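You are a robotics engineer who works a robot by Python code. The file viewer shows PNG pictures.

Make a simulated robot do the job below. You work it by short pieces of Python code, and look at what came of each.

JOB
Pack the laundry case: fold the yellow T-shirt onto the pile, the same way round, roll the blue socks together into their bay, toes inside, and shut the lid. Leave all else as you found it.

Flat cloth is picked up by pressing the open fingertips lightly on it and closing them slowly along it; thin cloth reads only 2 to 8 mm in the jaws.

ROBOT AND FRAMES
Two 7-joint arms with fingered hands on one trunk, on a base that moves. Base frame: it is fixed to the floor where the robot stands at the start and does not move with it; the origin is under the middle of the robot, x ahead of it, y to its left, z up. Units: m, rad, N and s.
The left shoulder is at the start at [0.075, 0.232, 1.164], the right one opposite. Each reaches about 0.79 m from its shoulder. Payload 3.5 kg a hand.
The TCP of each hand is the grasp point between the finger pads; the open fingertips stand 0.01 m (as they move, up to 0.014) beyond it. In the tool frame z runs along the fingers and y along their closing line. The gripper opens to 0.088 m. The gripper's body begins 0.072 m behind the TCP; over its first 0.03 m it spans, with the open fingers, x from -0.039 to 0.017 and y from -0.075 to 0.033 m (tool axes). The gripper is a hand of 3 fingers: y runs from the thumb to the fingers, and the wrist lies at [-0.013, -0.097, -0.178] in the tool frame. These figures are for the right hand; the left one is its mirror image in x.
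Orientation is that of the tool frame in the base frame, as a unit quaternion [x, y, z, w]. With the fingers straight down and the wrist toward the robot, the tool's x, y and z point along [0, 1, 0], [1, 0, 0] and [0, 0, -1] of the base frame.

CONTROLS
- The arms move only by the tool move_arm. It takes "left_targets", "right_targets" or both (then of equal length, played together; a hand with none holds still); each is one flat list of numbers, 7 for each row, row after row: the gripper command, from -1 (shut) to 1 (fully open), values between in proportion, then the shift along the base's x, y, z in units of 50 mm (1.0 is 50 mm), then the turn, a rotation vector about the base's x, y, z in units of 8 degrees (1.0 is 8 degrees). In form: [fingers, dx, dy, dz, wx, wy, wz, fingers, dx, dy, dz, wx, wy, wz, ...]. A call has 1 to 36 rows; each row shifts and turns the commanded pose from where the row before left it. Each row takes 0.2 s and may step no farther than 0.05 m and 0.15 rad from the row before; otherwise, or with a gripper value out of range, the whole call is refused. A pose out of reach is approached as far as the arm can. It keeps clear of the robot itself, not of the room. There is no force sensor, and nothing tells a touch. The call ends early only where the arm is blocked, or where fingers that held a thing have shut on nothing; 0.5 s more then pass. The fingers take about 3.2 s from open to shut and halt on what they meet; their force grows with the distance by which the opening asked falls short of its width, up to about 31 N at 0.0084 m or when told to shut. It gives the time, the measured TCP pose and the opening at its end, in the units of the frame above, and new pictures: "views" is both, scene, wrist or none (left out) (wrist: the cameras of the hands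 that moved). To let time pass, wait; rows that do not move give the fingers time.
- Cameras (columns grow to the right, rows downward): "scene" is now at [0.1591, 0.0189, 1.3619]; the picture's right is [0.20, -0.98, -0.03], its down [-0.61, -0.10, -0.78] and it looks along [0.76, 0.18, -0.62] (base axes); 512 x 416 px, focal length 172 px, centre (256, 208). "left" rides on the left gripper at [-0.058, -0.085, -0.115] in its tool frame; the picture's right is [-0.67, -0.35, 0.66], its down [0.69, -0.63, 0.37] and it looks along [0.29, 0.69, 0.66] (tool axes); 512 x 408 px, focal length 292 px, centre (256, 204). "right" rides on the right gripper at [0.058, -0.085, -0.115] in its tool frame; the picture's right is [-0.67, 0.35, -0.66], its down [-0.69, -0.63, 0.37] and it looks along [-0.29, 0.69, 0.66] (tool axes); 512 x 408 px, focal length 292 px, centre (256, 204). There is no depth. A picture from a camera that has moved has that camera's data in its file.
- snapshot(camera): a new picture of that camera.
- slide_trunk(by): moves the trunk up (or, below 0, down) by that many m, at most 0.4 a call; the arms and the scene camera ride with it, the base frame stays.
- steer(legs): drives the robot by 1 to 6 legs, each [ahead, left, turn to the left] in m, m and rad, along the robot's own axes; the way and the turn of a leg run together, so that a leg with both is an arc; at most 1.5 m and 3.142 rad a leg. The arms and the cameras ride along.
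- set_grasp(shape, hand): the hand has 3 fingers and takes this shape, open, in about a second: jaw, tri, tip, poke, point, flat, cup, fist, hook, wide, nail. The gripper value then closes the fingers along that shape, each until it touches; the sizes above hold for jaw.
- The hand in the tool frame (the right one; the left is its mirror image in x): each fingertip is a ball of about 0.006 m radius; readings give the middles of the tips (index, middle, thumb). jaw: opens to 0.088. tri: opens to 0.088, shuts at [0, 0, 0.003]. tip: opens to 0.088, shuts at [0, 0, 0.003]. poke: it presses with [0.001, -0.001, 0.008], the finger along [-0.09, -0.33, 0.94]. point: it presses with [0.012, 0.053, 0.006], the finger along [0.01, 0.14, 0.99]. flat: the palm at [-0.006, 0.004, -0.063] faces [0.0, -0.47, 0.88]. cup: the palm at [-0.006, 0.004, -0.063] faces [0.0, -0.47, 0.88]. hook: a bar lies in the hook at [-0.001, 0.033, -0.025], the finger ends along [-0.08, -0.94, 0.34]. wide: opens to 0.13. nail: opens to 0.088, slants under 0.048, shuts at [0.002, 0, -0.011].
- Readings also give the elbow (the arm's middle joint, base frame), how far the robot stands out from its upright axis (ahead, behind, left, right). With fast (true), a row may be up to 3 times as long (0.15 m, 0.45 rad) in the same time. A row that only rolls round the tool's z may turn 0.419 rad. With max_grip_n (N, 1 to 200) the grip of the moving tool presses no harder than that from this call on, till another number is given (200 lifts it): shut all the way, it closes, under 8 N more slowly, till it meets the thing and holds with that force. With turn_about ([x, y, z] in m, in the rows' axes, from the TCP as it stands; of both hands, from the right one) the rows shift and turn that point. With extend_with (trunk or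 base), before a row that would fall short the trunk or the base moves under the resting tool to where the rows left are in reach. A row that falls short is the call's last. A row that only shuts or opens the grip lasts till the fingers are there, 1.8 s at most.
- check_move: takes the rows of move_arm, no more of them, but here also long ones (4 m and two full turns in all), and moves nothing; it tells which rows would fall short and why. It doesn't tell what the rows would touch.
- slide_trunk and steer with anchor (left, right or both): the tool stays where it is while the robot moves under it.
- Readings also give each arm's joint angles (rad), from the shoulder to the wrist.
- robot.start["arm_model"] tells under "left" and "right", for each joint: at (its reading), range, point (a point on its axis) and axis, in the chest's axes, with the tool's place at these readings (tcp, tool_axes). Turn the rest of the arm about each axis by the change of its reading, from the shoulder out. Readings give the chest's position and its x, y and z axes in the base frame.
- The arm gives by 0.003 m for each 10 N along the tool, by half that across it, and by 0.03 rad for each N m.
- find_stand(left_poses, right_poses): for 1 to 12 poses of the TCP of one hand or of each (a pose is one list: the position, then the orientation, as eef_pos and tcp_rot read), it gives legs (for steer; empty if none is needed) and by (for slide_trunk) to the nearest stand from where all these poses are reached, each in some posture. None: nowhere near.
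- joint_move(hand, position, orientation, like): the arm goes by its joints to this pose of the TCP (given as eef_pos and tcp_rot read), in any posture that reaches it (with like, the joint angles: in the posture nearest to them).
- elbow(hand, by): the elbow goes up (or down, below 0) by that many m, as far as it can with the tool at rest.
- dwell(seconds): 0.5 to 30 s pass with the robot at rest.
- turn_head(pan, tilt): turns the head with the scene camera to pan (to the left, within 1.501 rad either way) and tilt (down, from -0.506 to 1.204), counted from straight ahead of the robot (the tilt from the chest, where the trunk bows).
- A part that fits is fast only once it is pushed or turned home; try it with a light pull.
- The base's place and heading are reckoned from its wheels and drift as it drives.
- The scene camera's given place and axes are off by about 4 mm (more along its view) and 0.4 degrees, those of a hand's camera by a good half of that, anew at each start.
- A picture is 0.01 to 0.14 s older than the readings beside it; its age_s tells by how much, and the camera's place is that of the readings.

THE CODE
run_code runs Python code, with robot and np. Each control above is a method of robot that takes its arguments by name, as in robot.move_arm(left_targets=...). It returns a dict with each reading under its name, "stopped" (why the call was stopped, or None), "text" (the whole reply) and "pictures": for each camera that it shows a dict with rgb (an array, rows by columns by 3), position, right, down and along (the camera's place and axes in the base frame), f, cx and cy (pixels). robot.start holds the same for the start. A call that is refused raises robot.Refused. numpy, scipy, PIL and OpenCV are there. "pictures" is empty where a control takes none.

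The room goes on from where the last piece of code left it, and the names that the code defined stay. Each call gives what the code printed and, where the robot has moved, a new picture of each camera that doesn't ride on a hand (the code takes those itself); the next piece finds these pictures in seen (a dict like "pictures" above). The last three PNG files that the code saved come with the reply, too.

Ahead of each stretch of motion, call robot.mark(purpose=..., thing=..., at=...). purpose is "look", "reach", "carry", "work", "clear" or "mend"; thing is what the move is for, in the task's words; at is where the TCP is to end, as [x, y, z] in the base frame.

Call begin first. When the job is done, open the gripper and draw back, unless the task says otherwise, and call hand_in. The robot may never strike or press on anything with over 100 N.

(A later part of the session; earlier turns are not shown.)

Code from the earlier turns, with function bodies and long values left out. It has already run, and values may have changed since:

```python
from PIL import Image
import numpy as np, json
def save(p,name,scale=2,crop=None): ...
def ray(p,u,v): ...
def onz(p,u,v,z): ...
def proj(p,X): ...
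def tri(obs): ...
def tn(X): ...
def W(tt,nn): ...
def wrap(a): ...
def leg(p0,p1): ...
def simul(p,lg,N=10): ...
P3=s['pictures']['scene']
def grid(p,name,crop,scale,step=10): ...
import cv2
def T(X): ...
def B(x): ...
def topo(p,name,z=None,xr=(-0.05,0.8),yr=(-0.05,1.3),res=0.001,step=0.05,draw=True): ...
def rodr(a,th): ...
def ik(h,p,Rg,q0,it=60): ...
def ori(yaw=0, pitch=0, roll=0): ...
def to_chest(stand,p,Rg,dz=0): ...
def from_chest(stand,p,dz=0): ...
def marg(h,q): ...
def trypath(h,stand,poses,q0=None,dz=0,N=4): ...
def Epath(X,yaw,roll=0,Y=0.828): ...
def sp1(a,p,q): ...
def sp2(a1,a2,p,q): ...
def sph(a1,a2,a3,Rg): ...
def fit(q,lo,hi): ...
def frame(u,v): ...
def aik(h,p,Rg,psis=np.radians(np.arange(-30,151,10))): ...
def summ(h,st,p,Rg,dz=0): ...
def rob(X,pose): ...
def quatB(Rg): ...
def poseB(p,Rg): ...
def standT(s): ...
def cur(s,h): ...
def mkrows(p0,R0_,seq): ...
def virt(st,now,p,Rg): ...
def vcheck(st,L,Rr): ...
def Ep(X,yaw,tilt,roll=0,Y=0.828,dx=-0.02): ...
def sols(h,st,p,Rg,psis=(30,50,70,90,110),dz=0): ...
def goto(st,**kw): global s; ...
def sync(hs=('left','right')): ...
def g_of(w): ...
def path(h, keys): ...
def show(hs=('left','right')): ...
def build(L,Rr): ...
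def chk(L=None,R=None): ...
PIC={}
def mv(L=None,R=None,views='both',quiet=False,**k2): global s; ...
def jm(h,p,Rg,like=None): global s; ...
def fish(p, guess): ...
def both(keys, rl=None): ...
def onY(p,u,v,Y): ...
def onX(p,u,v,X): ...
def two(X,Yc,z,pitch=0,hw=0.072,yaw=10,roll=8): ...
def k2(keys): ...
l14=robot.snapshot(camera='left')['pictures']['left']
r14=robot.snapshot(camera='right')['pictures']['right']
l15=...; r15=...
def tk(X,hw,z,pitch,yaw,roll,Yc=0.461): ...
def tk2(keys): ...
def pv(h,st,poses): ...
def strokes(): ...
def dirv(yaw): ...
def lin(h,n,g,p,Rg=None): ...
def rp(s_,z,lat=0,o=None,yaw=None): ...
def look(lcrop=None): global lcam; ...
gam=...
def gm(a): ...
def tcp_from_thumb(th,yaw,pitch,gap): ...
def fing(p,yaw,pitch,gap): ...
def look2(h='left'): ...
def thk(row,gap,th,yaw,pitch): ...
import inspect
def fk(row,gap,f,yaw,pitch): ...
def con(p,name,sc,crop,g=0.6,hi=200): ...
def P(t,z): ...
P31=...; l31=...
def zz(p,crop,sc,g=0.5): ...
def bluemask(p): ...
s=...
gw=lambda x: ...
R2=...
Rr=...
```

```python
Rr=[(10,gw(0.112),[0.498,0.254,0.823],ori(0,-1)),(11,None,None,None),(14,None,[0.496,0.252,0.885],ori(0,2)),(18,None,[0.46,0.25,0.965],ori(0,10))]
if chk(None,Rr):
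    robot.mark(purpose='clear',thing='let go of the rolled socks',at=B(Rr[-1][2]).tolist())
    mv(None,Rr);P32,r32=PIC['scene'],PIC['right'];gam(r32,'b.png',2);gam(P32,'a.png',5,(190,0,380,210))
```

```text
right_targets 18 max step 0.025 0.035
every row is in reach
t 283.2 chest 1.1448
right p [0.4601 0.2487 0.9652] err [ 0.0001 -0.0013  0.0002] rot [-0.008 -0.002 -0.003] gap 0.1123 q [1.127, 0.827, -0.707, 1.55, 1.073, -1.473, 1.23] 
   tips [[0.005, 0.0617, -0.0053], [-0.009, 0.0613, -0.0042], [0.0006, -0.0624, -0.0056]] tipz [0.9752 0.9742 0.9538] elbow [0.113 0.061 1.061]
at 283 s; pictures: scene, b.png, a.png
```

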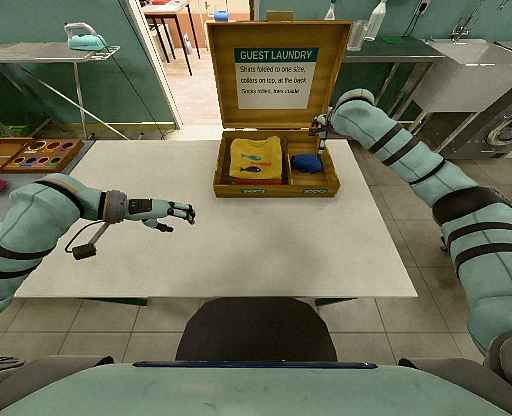

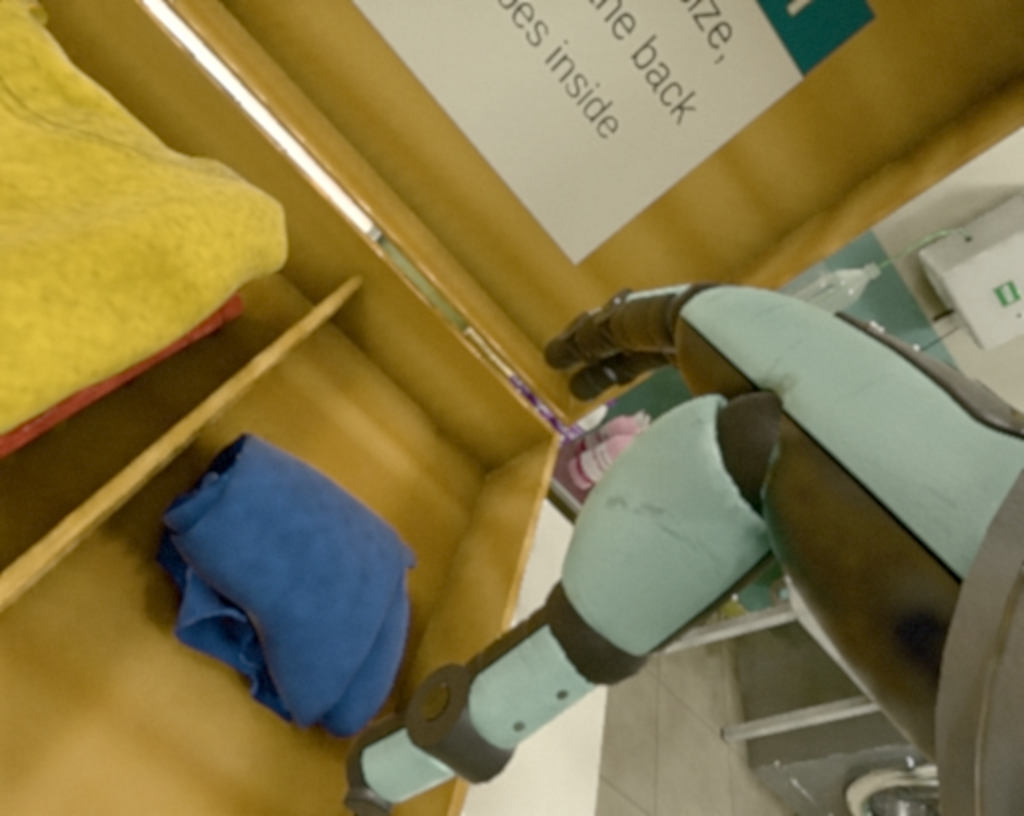

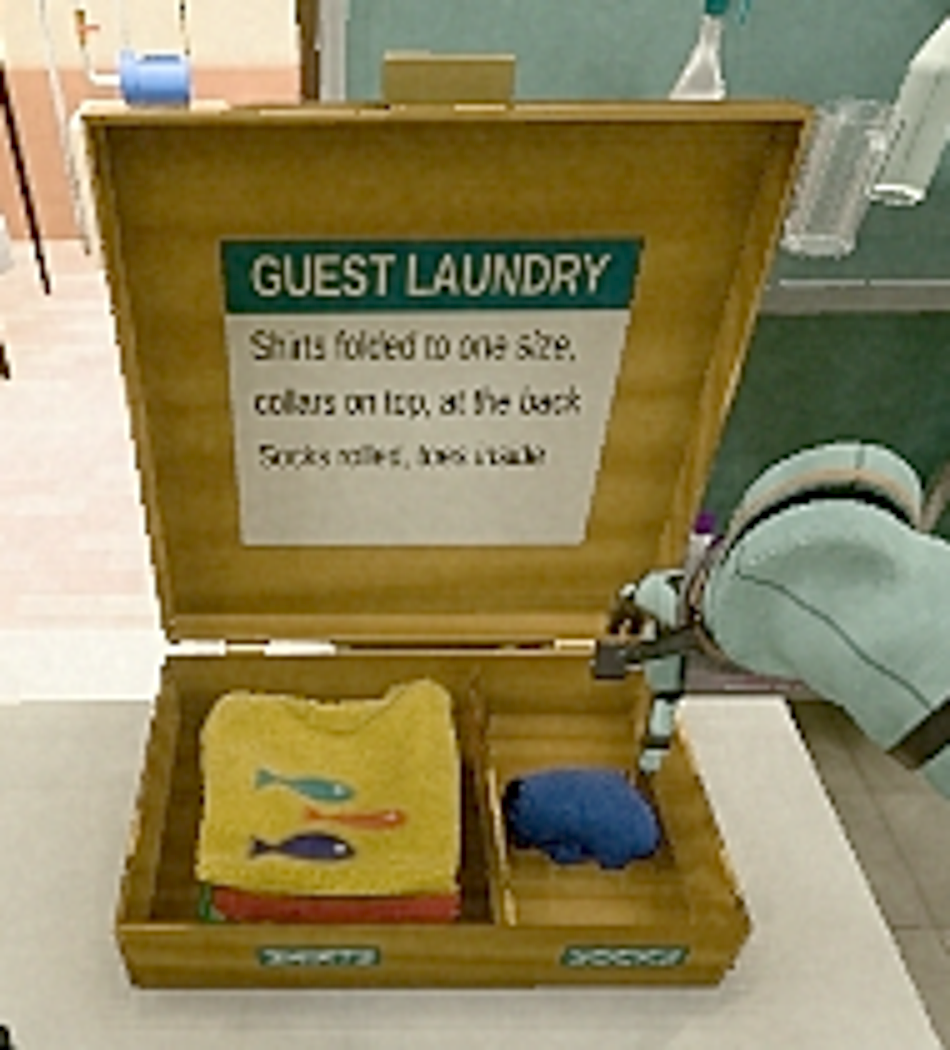

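```python
names=[n for n,v in list(globals().items()) if isinstance(v,dict) and 'rgb' in v and 'position' in v]
tab=B([0.77,0.385,1.2]);out=[]
for n in names:
    p=globals()[n];dd=tab-np.array(p['position'])
    if dd@np.array(p['along'])<0.05: continue
    u,v=proj(p,tab)
    if 5<u<507 and 5<v<400: out.append(n);print(n,T(p['position']).round(3),round(u),round(v))
ims=[]
seenpos=[]
for n in out:
    p=globals()[n];q=T(p['position'])
    if any(np.linalg.norm(q-x)<0.05 for x in seenpos): continue
    seenpos.append(q);u,v=proj(p,tab);u,v=int(u),int(v)
    im=np.array(Image.fromarray(p['rgb']).crop((u-45,v-35,u+45,v+55)).resize((360,360),Image.BICUBIC)).copy();cv2.putText(im,n,(5,20),cv2.FONT_HERSHEY_SIMPLEX,0.7,(255,0,0),2);ims.append(im)
while len(ims)%4: ims.append(np.zeros_like(ims[0]))
Image.fromarray(np.vstack([np.hstack(ims[i:i+4]) for i in range(0,len(ims),4)])).save('a.png')
```

```text
P0 [1.014 0.202 1.362] 290 177
r [0.99  0.379 1.374] 60 7
P3 [-0.254  0.479  1.348] 270 62
P12 [-0.054  0.912  1.336] 424 19
P13 [-0.053  0.912  1.336] 424 19
P14 [-0.053  0.457  1.336] 276 18
l14 [0.205 0.501 1.221] 220 72
r14 [0.201 0.397 1.22 ] 332 110
P15 [-0.052  0.457  1.336] 276 17
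l15 [0.457 0.52  1.104] 309 65
r15 [0.458 0.404 1.103] 313 156
P16 [-0.054  0.457  1.336] 276 18
P17 [-0.053  0.457  1.336] 276 18
P19 [-0.052  0.457  1.336] 276 18
P20 [-0.052  0.457  1.335] 276 17
P21 [-0.053  0.457  1.335] 276 17
P22 [-0.054  0.455  1.336] 276 18
P23 [-0.055  0.456  1.336] 276 19
P24 [-0.056  0.456  1.337] 276 19
P25 [-0.056  0.456  1.336] 276 18
P26 [-0.055  0.457  1.336] 276 18
r26 [0.104 0.116 1.297] 436 393
P27 [-0.054  0.458  1.335] 277 18
P28 [-0.055  0.458  1.336] 276 18
P29 [-0.055  0.456  1.336] 276 18
P30 [-0.054  0.455  1.335] 276 17
P31 [-0.056  0.457  1.336] 276 18
P32 [-0.054  0.457  1.336] 276 18
at 283 s; pictures: a.png
```

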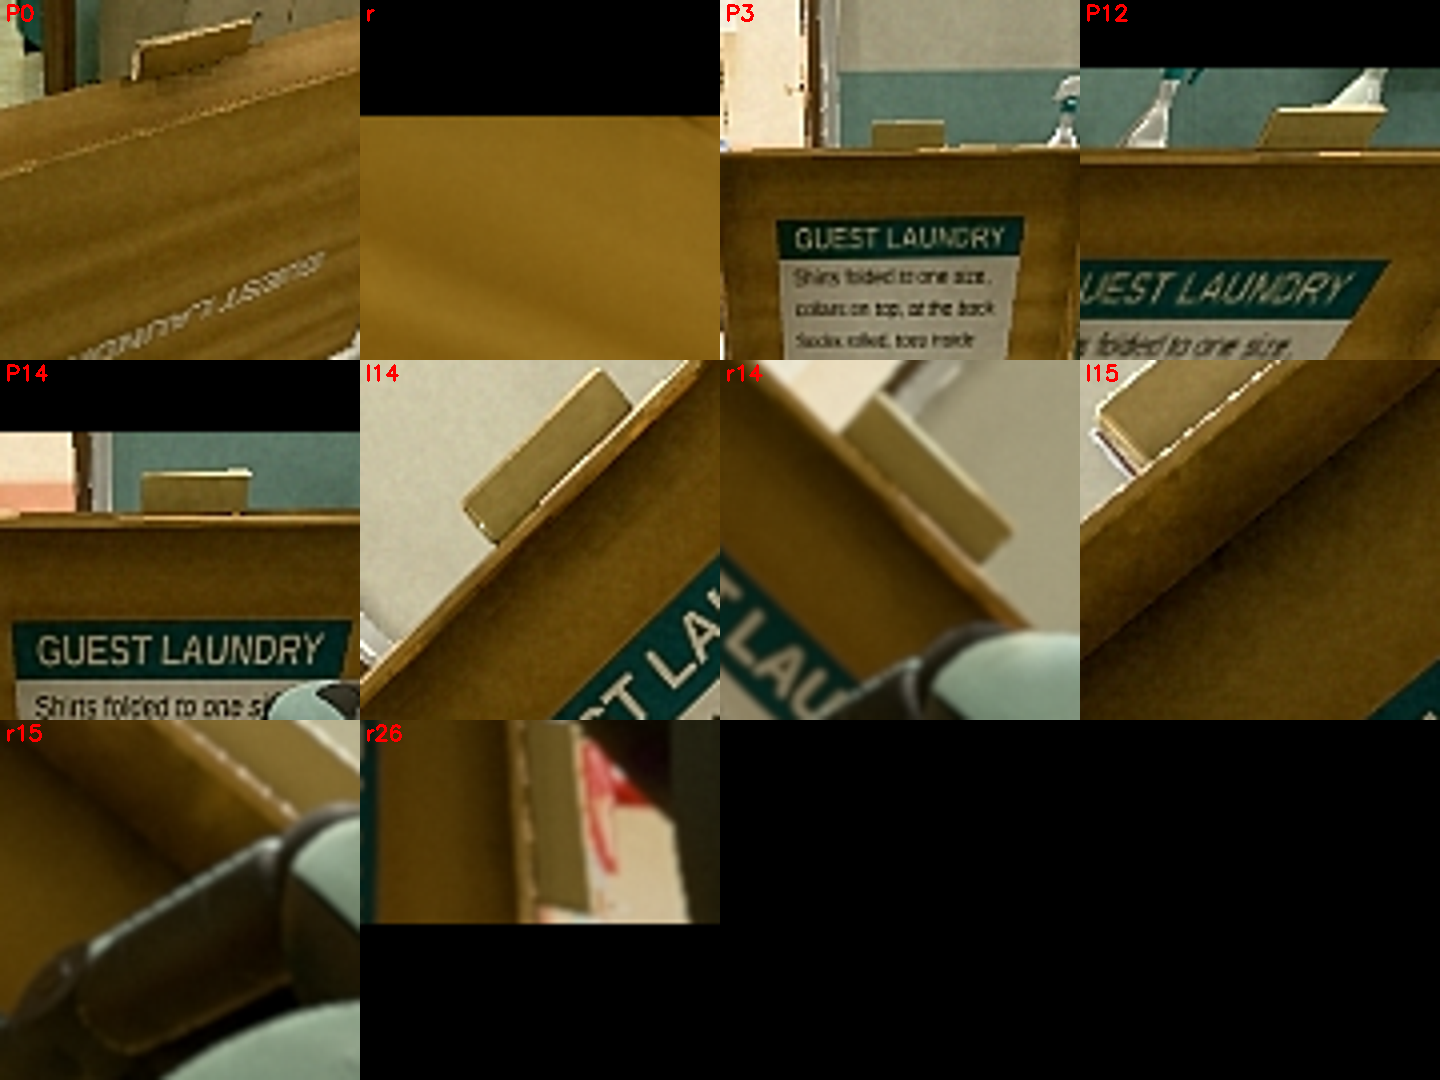

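```python
def grid(p,crop,sc,st=10):
    im=np.array(Image.fromarray(p['rgb']).crop(crop).resize(((crop[2]-crop[0])*sc,(crop[3]-crop[1])*sc),Image.BICUBIC));im=gm(im).copy()
    for u in range(-(-crop[0]//st)*st,crop[2],st):
        cv2.line(im,((u-crop[0])*sc,0),((u-crop[0])*sc,8),(255,0,0),1);cv2.putText(im,str(u),((u-crop[0])*sc-10,20),cv2.FONT_HERSHEY_SIMPLEX,0.4,(255,0,0),1)
    for v in range(-(-crop[1]//st)*st,crop[3],st):
        cv2.line(im,(0,(v-crop[1])*sc),(8,(v-crop[1])*sc),(255,0,0),1);cv2.putText(im,str(v),(10,(v-crop[1])*sc+4),cv2.FONT_HERSHEY_SIMPLEX,0.4,(255,0,0),1)
    return im
Image.fromarray(np.vstack([np.hstack([grid(l14,(180,20,280,120),6),grid(r14,(290,65,390,165),6)]),np.hstack([grid(l15,(250,-25,350,75),6),grid(r15,(300,75,400,175),6)])])).save('a.png')
gam(l15,'b.png',2);gam(r15,'c.png',2)
```

```text
at 283 s; pictures: a.png, b.png, c.png
```

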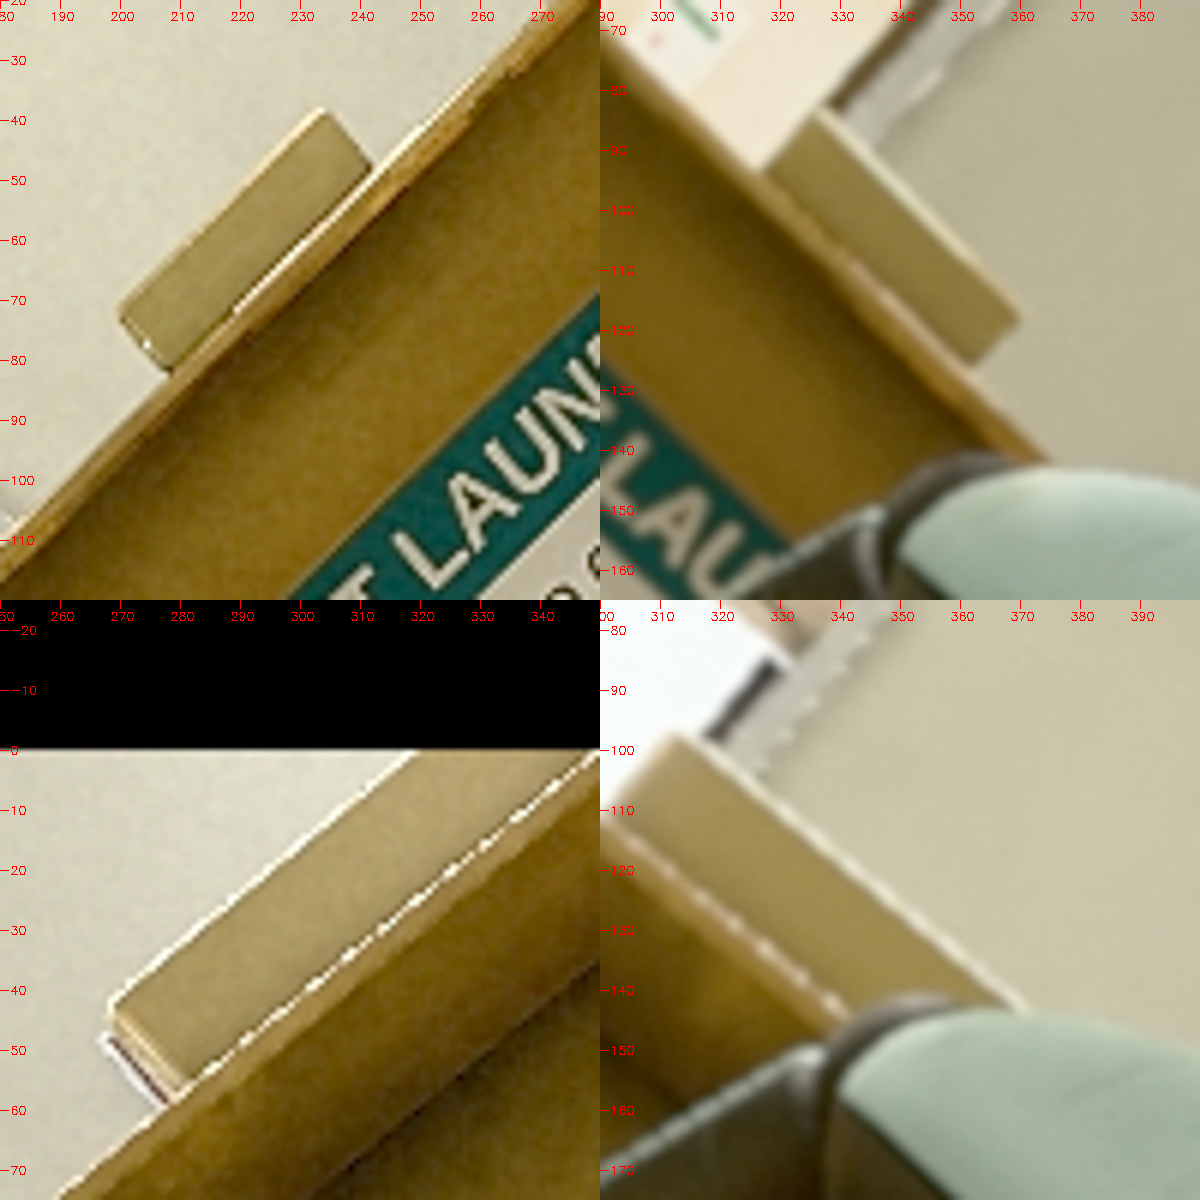

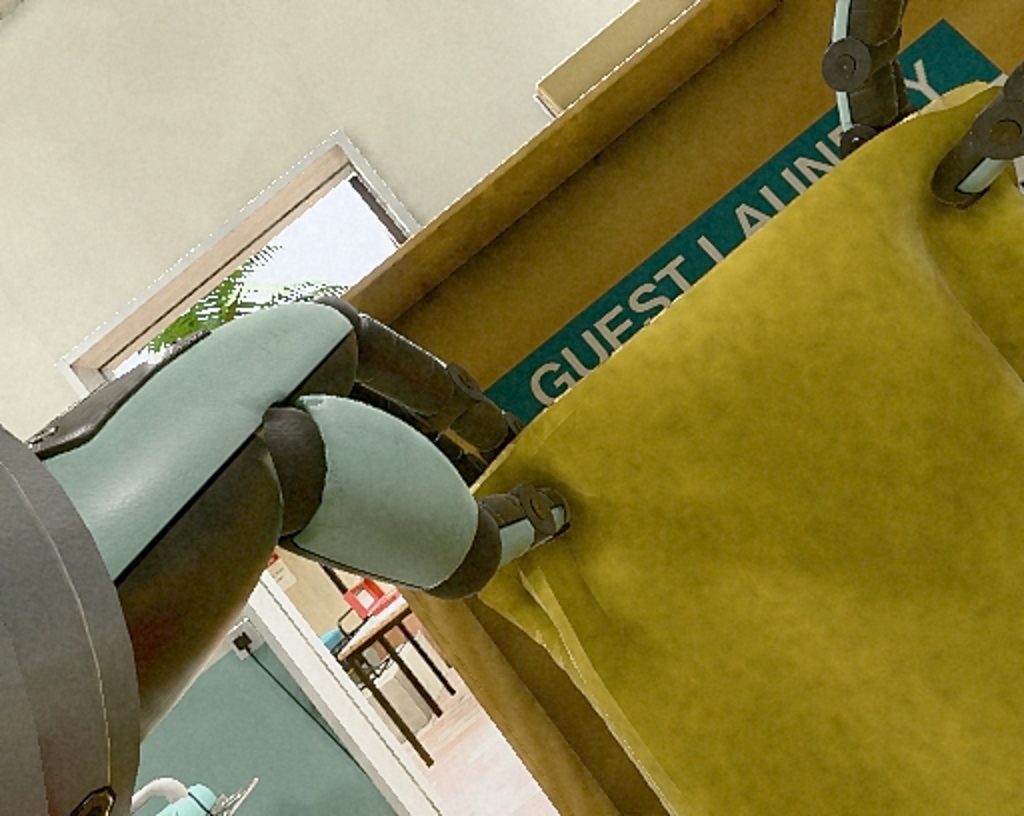

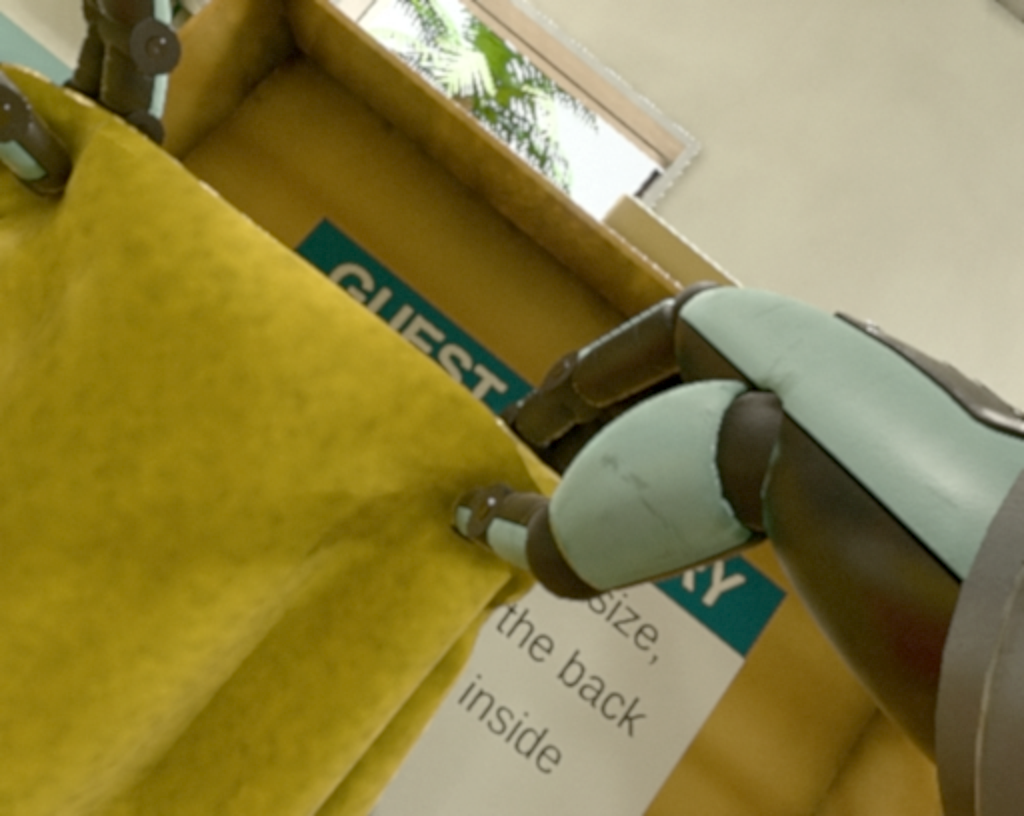

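```python
def tt(name,obs):
    X,e=tri(obs);print(name,T(X).round(4),e);return T(X)
sc=lambda x,y:(P32,190+x/5,y/5)
tt('tab TL',[(l14,199.3,71.5),(r14,327,82),(l15,267.8,42.5),(r15,313,96.5),sc(384,54)])
tt('tab TR',[(l14,233.7,37),(r14,361,117),sc(516,54)])
tt('lid TR corner',[sc(812,103),(l31,77/2,283/2)])
tt('card TL',[(r15,326/2,217/2),sc(219,240)])
tt('card TR',[(r15,786/2,592/2),(l15,945/2,18/2),sc(645,237),(r32,875/2,16/2)])
tt('card BR',[(r32,577/2,265/2),sc(584,544)])
tt('lid inner TL',[(r15,298/2,52/2),sc(107,128)])
tt('back right rim corner',[(r32,562/2,436/2),(PIC['scene'],190+678/5,652/5)])
gam(l14,'a.png',2);gam(r14,'b.png',2)
PIC['left']=robot.snapshot(camera='left')['pictures']['left'];l32=PIC['left'];gam(l32,'c.png',2)
```

```text
tab TL [0.7161 0.4219 1.2246] [array([-0.8, -0.4]), array([0.1, 1.4]), array([ 0.6, -1.7]), array([-0.5,  0.8]), array([-0.8, -0.1])]
tab TR [0.7155 0.3436 1.2242] [array([ 0. , -0.5]), array([0.7, 1. ]), array([-0.9,  0.1])]
lid TR corner [0.7075 0.1557 1.203 ] [array([0.4, 1.2]), array([-1.6,  0.1])]
card TL [0.745  0.5297 1.1333] [array([0.3, 0. ]), array([-0. ,  0.1])]
card TR [0.752  0.2318 1.1338] [array([-1.4,  0.9]), array([ 1. , -1.2]), array([-0.9, -0.3]), array([2.1, 1.8])]
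card BR [0.7079 0.234  0.9427] [array([1.7, 0.8]), array([-0.5,  0.3])]
lid inner TL [0.7486 0.5962 1.1883] [array([-0.7, -0.1]), array([ 0.1, -0.2])]
back right rim corner [ 0.9948 -0.0065  0.6632] [array([-0.5,  2.7]), array([-0.6, -1. ])]
at 283 s; pictures: a.png, b.png, c.png
```

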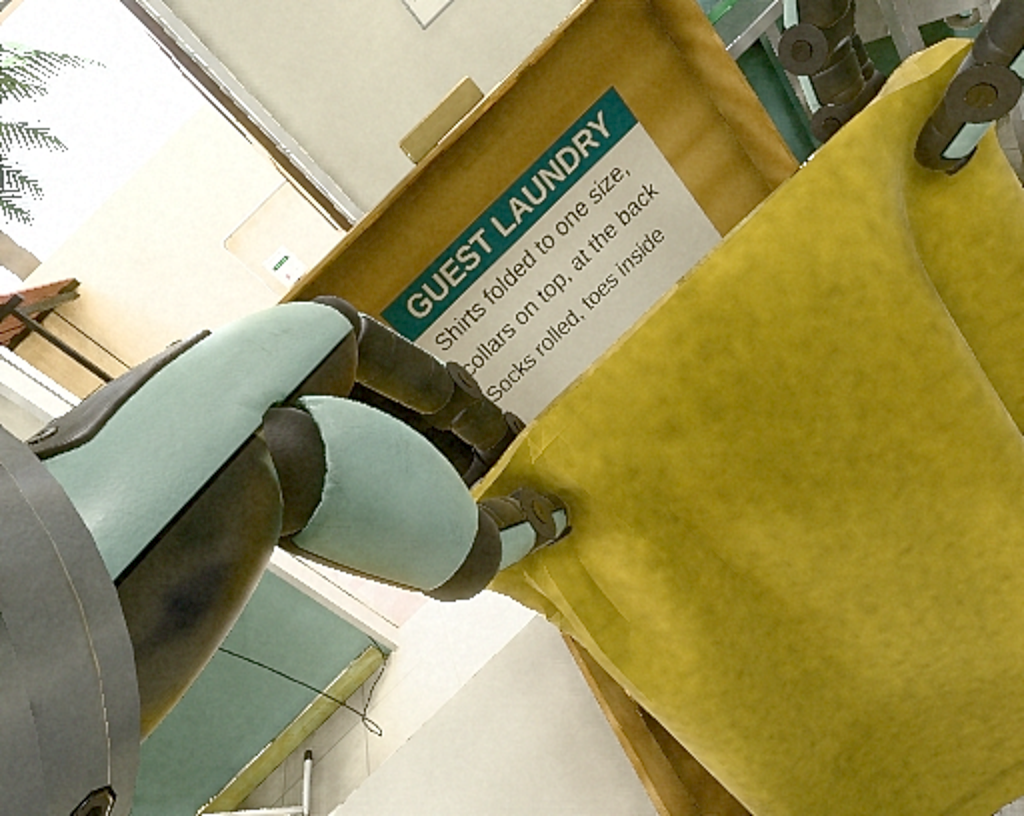

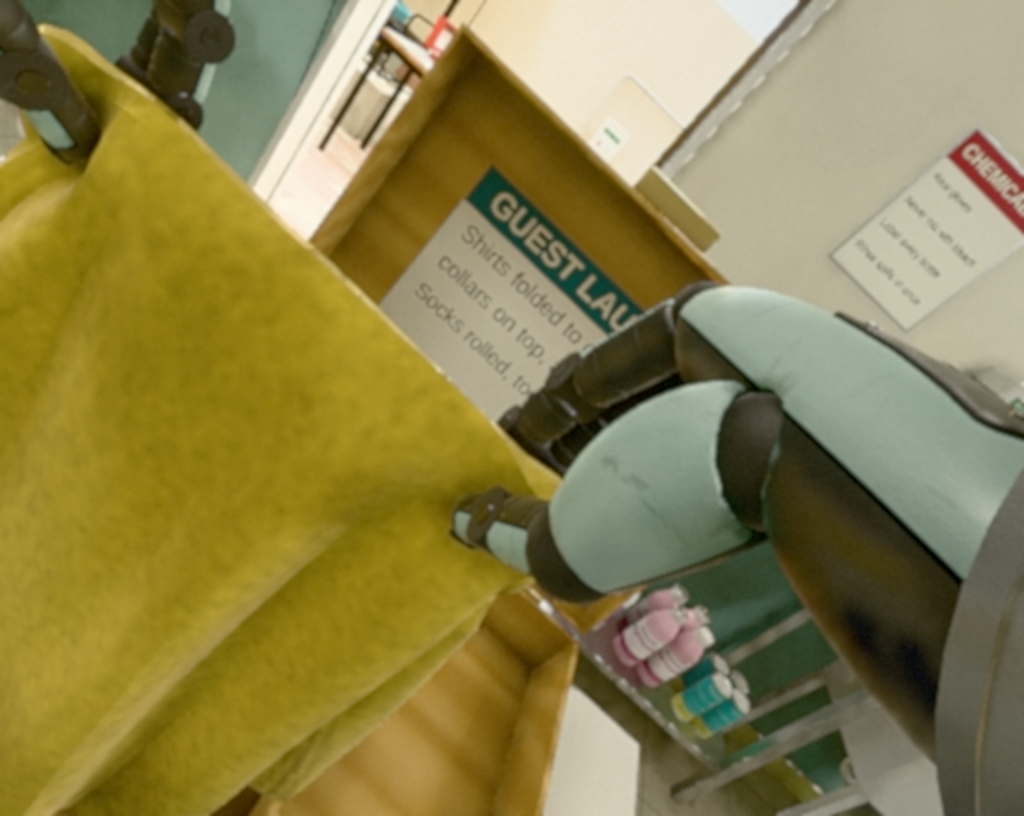

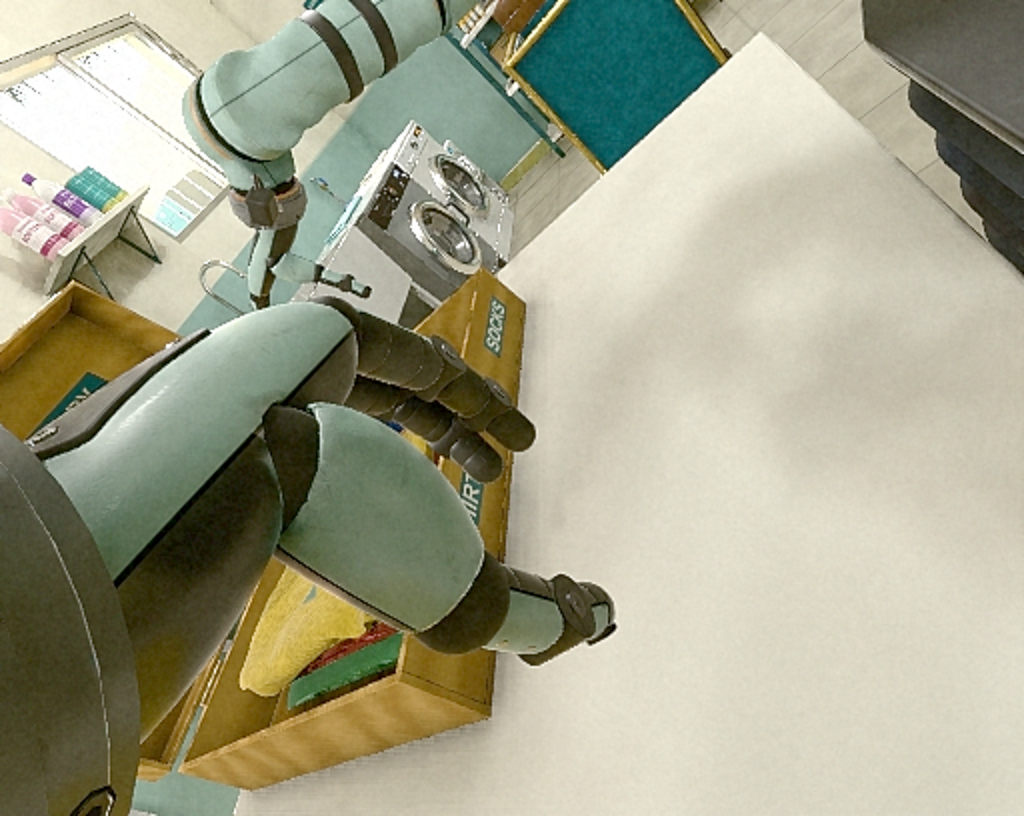

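```python
Image.fromarray(np.vstack([np.hstack([grid(l32,(60,345,140,405),8),grid(l32,(180,315,260,375),8)]),np.hstack([grid(r32,(220,160,300,220),8),grid(l32,(200,115,280,175),8)])])).save('a.png')
Image.fromarray(np.vstack([grid(P31,(205,115,350,140),9),grid(P31,(205,175,350,205),9),grid(P31,(200,5,355,30),9)[:,:145*9]])).save('b.png')
```

```text
at 283 s; pictures: a.png, b.png
```

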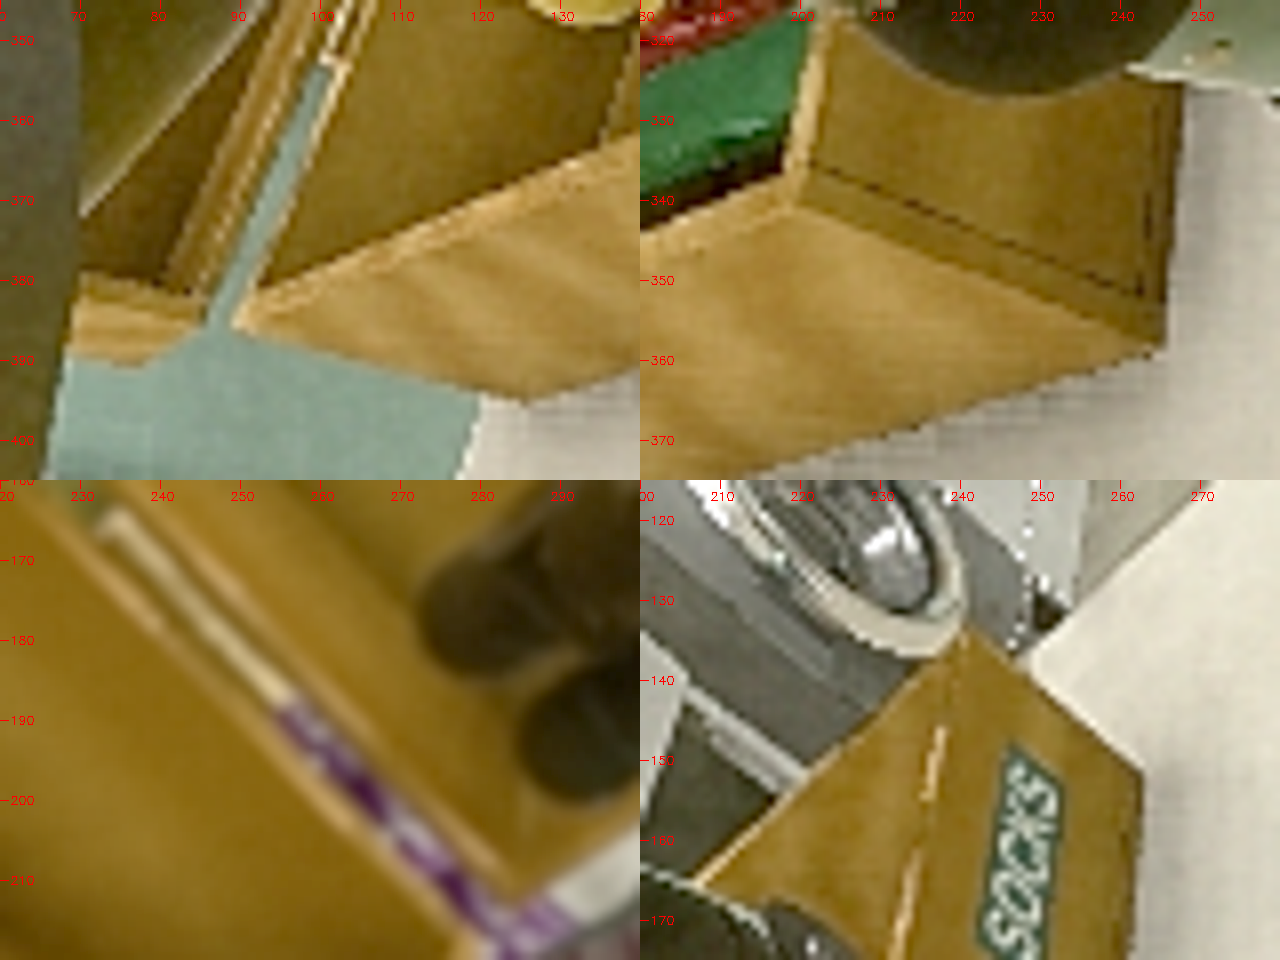

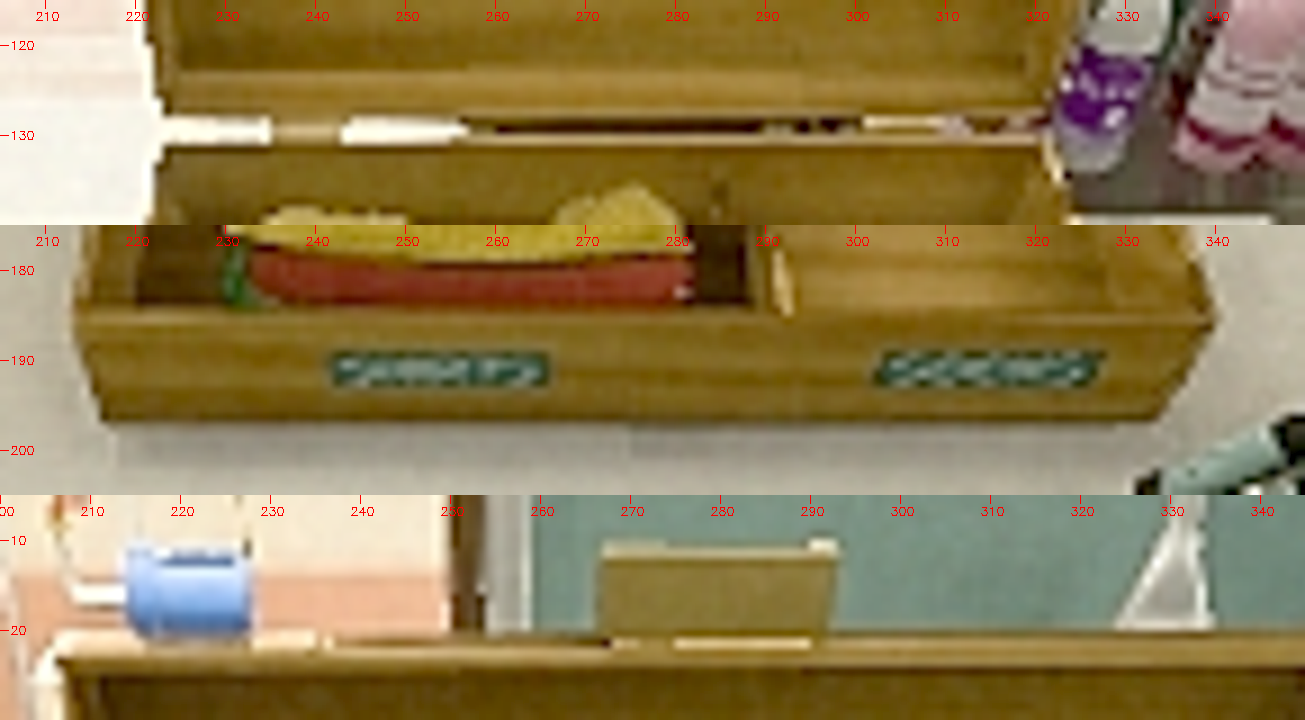

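```python
tt('FL rim',[(l32,200,341),(P31,213,185.5)])
tt('FL bottom',[(l32,245.5,358),(P31,216.5,196.8)])
tt('FR rim',[(l32,241,133),(P31,340.3,185.5)])
tt('FR bottom',[(l32,263,152),(P31,334,196.8)])
tt('BL rim',[(l32,88.5,386),(P31,223.2,130.3)])
tt('lid BL rim',[(l32,85.5,385.5),(P31,223.2,128)])
tt('hinge L knuckle',[(l32,101,353),(P31,235.2,129.3)])
tt('lid TL',[(r14,466/2,24/2),(P31,206,21)])
for nm,(p,u,v) in {'lid BL outer':(l32,77.5,391),'lid BL rim':(l32,85.5,385.5),'BL rim':(l32,88.5,386),'BL bottom':(l32,125.5,395.5),'FL rim':(l32,200,341)}.items(): print(nm,onY(p,u,v,0.611))
print({k:v for k,v in s.items() if k not in('pictures','text')})
```

```text
FL rim [0.3418 0.6063 0.8694] [array([ 0.5, -0.2]), array([-0.1, -0.2])]
FL bottom [0.3409 0.6063 0.8028] [array([-0.1,  0. ]), array([0., 0.])]
FR rim [0.3401 0.1556 0.868 ] [array([ 0.3, -0.1]), array([-0. , -0.2])]
FR bottom [0.3439 0.1495 0.796 ] [array([ 0.4, -0.1]), array([-0. , -0.2])]
BL rim [0.6691 0.6025 0.8707] [array([ 1.1, -0.6]), array([-0.3, -0.3])]
lid BL rim [0.6792 0.6019 0.8741] [array([ 0.1, -0.1]), array([-0. , -0.1])]
hinge L knuckle [0.6754 0.5479 0.8712] [array([ 0.9, -0.4]), array([-0.2, -0.3])]
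lid TL [0.7087 0.6048 1.2037] [array([ 0.9, -0.3]), array([-0.2,  0.6])]
lid BL outer [0.6853 0.611  0.8816]
lid BL rim [0.6357 0.611  0.8864]
BL rim [0.6341 0.611  0.8821]
BL bottom [0.6347 0.611  0.817 ]
FL rim [0.3318 0.611  0.8761]
{'stopped': None, 'time': 283.2, 'left_eef_pos': [1.121, 0.1926, 0.9605], 'left_tcp_rot': [-0.456, 0.879, 0.124, -0.065], 'left_finger_gap': 0.0451, 'left_shape': 'jaw', 'left_fingertips': [[-0.0052, 0.0292, 0.0043], [0.0102, 0.0289, 0.0041], [0.0003, -0.0294, 0.0029]], 'left_joint angles': [0.188, 1.051, 0.051, 2.417, 2.018, -1.365, -0.03], 'left_elbow': [1.4949, 0.079, 0.992], 'right_eef_pos': [0.6298, 0.3141, 0.9652], 'right_tcp_rot': [0.891, -0.446, -0.043, 0.077], 'right_finger_gap': 0.1123, 'right_shape': 'wide', 'right_fingertips': [[0.005, 0.0617, -0.0053], [-0.009, 0.0613, -0.0042], [0.0006, -0.0624, -0.0056]], 'right_joint angles': [1.127, 0.827, -0.707, 1.55, 1.073, -1.473, 1.23], 'right_elbow': [0.794, 0.673, 1.061], "right joints allow a turn about the tool's z of": [1.92, -1.745], 'trunk travel left (down, up)': [-0.222, 0.233], 'robot x, y, heading': [1.2818, 0.5432, -2.504], 'stands out': [0.73, 0.26, 0.58, 0.47], 'chest position': [1.2693, 0.5333, 1.1448], 'chest axes': [[-0.795, -0.5887, -0.1459], [0.5952, -0.8036, -0.0003], [-0.1171, -0.0871, 0.9893]], 'head pan, tilt': [0.0, 0.852]}
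at 283 s; pictures: none, as the robot has not moved
```

```python
HX,HZ,YT=0.674,0.872,0.383
def lidp(th,r,n,Y=None):
    t=np.radians(th);return np.array([HX-r*np.cos(t)+n*np.sin(t),YT if Y is None else Y,HZ+r*np.sin(t)+n*np.cos(t)])
ths=[96,88,80,70,60,50,40,30,20,10,0]
def pit(th,p0=35,p1=62): return np.interp(th,[0,25,96],[p1,p1-2,p0])
print('shoulder now',[T(np.array(s['chest position'])+np.array(s['chest axes']).T@np.array(robot.start['arm_model']['right'][0]['point'] if isinstance(robot.start['arm_model']['right'],list) else robot.start['arm_model']['right']['joints'][1]['point']))])
for st in [(-0.205,0.4575,25),(-0.21,0.4575,32),(-0.215,0.4575,40),(-0.215,0.38,40),(-0.215,0.3,45)]:
    stt=(st[0],st[1],np.radians(st[2]));print(st)
    print('   ',' | '.join('%d %s'%(th,summ('right',stt,lidp(th,0.343,0.008),ori(0,pit(th)))) for th in [96,80,60,40,20,0]))
gam(P3,'a.png',2)
```

```text
Traceback (most recent call last):
  File "code103", line 6, in <module>
    print('shoulder now',[T(np.array(s['chest position'])+np.array(s['chest axes']).T@np.array(robot.start['arm_model']['right'][0]['point'] if isinstance(robot.start['arm_model']['right'],list) else robot.start['arm_model']['right']['joints'][1]['point']))])
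                                                                                                                                                                                                        ~~~~~~~~~~~~~~~~~~~~~~~~~~~~~~~~~^^^^^^^^^^
KeyError: 'joints'
at 283 s; pictures: none, as the robot has not moved
```

```python
print(robot.start['arm_model']['right'])
for st in [(-0.205,0.4575,25),(-0.21,0.4575,32),(-0.215,0.4575,40),(-0.215,0.38,40),(-0.215,0.3,45)]:
    stt=(st[0],st[1],np.radians(st[2]));print(st)
    print('   ',' | '.join('%d %s'%(th,summ('right',stt,lidp(th,0.343,0.008),ori(0,pit(th)))) for th in [96,80,60,40,20,0]))
gam(P3,'a.png',2)
```

```text
{'at': [2.21151, 1.37706, -1.04004, 2.11918, -2.09806, 2.18201, -2.61642], 'range': [[-1.15192, 2.96706], [-0.40143, 2.56563], [-2.56563, 2.56563], [0.03491, 2.51327], [-2.86234, 2.86234], [-2.86234, 2.86234], [-3.00197, 3.00197]], 'point': [[0.0368, -0.1731, 0.0009], [0.0527, -0.2311, 0.0313], [0.0869, -0.2995, 0.0793], [0.1755, -0.4406, 0.2117], [0.1951, -0.3631, 0.2648], [0.2072, -0.1794, 0.3272], [0.2464, -0.1794, 0.2886]], 'axis': [[-0.0008, -0.9554, 0.2954], [0.5998, -0.2368, -0.7643], [0.3786, -0.7575, 0.5319], [-0.8741, -0.1037, 0.4745], [0.0623, 0.9449, 0.3213], [0.0516, 0.7501, -0.6593], [0.7124, 0.001, -0.7018]], 'slides': [False, False, False, False, False, False, False], 'tcp': [0.3291, -0.1665, 0.1655], 'tool_axes': [[-0.0001, 1.0, 0.0013], [0.9892, -0.0001, 0.1466], [0.1466, 0.0013, -0.9892]]}
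(-0.205, 0.4575, 25)
    96 d0.60 +[] -[] | 80 d0.50 +[-30..130] -[-30..130] | 60 d0.37 +[-30..60] -[-30..130] | 40 d0.28 +[-20..130] -[-20..120] | 20 d0.27 +[-10..110] -[-20..100] | 0 d0.35 +[-20..100] -[-20..90]
(-0.21, 0.4575, 32)
    96 d0.58 +[-30..140] -[-30..140] | 80 d0.48 +[-30..130] -[-30..130] | 60 d0.35 +[-30..60] -[-30..140] | 40 d0.25 +[] -[] | 20 d0.25 +[] -[] | 0 d0.34 +[-20..100] -[-20..90]
(-0.215, 0.4575, 40)
    96 d0.56 +[-30..130] -[-30..130] | 80 d0.46 +[-30..140] -[-30..140] | 60 d0.33 +[-30..50] -[-30..140] | 40 d0.23 +[] -[] | 20 d0.24 +[] -[] | 0 d0.32 +[-10..100] -[-10..90]
(-0.215, 0.38, 40)
    96 d0.58 +[70..130] -[-30..130] | 80 d0.47 +[-30..130] -[-30..130] | 60 d0.35 +[-30..70] -[-30..140] | 40 d0.26 +[-20..140] -[-20..110] | 20 d0.26 +[-10..90] -[-10..90] | 0 d0.34 +[-20..90] -[-20..80]
(-0.215, 0.3, 45)
    96 d0.58 +[20..140] -[-30..140] | 80 d0.48 +[-30..130] -[-30..130] | 60 d0.37 +[-30..90] -[-30..130] | 40 d0.29 +[40..130] -[-20..100] | 20 d0.29 +[-20..70] -[-20..70] | 0 d0.37 +[-20..70] -[-20..70]
at 283 s; pictures: a.png
```

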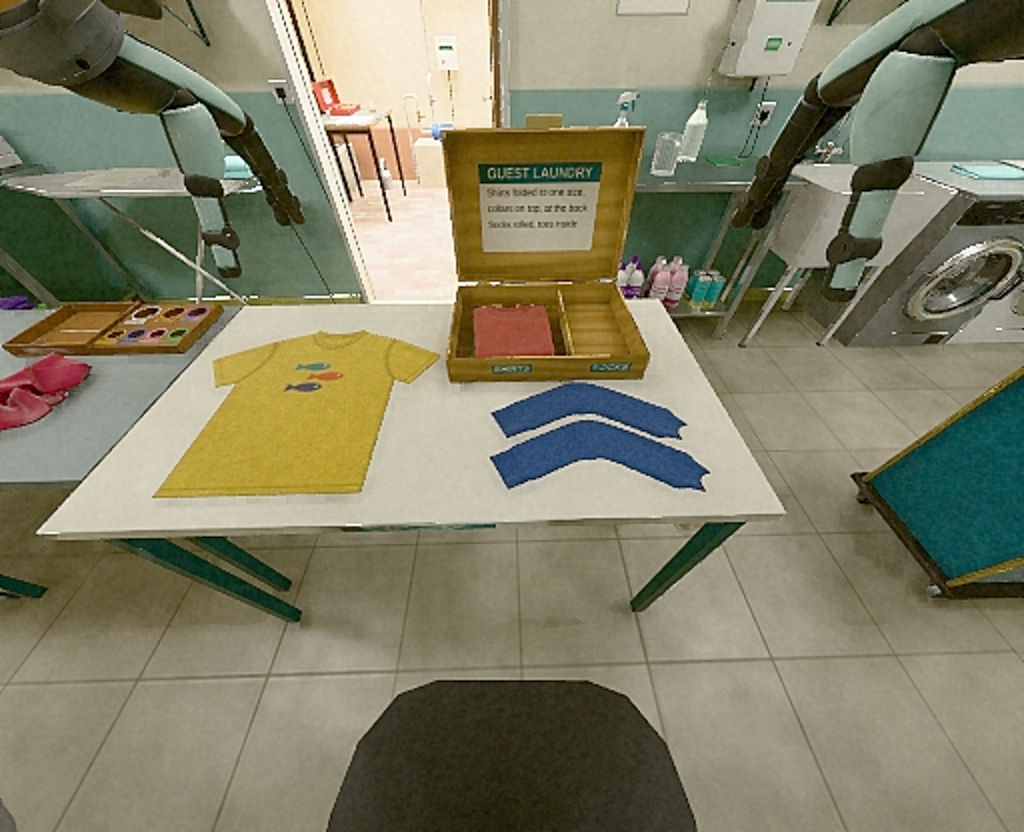

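```python
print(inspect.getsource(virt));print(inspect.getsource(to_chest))
def arcposes(p0=36,p1=62,yw=0):
    return [(lidp(th,0.343,0.008),ori(yw,pit(th,p0,p1))) for th in [96,90,84,78,72,66,60,54,48,42,36,30,24,18,12,6,0]]
pre=[(np.array([0.52,0.33,1.1]),ori(0,22)),(np.array([0.62,0.383,1.225]),ori(0,36)),(np.array([0.69,0.383,1.245]),ori(0,36))]
for st in [(-0.215,0.38,40),(-0.215,0.35,43),(-0.215,0.33,45),(-0.215,0.35,48)]:
    stt=(st[0],st[1],np.radians(st[2]))
    c=vcheck(stt,None,[(np.array([0.46,0.25,0.965]),ori(0,10))]+pre+arcposes()+[(np.array([0.29,0.383,0.885]),ori(0,58))])
    print(st,[x for x in c['text'].split('\n') if 'fingertips' not in x])
    print('   ',' | '.join('%d %s'%(th,summ('right',stt,lidp(th,0.343,0.008),ori(0,pit(th,36)))) for th in [96,40,30,20,0]))
    for th in (96,60,30,0):
        so,d_=sols('right',stt,lidp(th,0.343,0.008),ori(0,pit(th,36)),psis=(20,50,80))
        print('      ',th,[(a,q.round(2).tolist()) for a,q in so if q[5]<0])
```

```text
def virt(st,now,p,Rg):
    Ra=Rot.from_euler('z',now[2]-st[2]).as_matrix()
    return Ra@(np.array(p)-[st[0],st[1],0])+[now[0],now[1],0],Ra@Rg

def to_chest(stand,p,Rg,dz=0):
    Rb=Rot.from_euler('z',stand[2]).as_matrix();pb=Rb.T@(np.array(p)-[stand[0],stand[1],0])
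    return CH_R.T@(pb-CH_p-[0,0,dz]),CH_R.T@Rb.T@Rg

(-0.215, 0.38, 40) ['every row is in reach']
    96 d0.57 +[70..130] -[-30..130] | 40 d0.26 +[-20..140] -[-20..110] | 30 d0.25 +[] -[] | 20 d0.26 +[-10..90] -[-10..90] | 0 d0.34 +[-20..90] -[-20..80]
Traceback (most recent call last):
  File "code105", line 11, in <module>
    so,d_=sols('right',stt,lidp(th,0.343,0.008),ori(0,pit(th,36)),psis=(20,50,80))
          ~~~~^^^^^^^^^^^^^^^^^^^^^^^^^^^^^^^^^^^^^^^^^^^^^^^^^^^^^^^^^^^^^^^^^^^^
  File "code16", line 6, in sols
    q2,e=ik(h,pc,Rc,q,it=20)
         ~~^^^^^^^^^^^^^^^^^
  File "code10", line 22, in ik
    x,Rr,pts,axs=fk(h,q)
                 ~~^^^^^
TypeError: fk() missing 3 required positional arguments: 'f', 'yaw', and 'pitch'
at 283 s; pictures: scene
```

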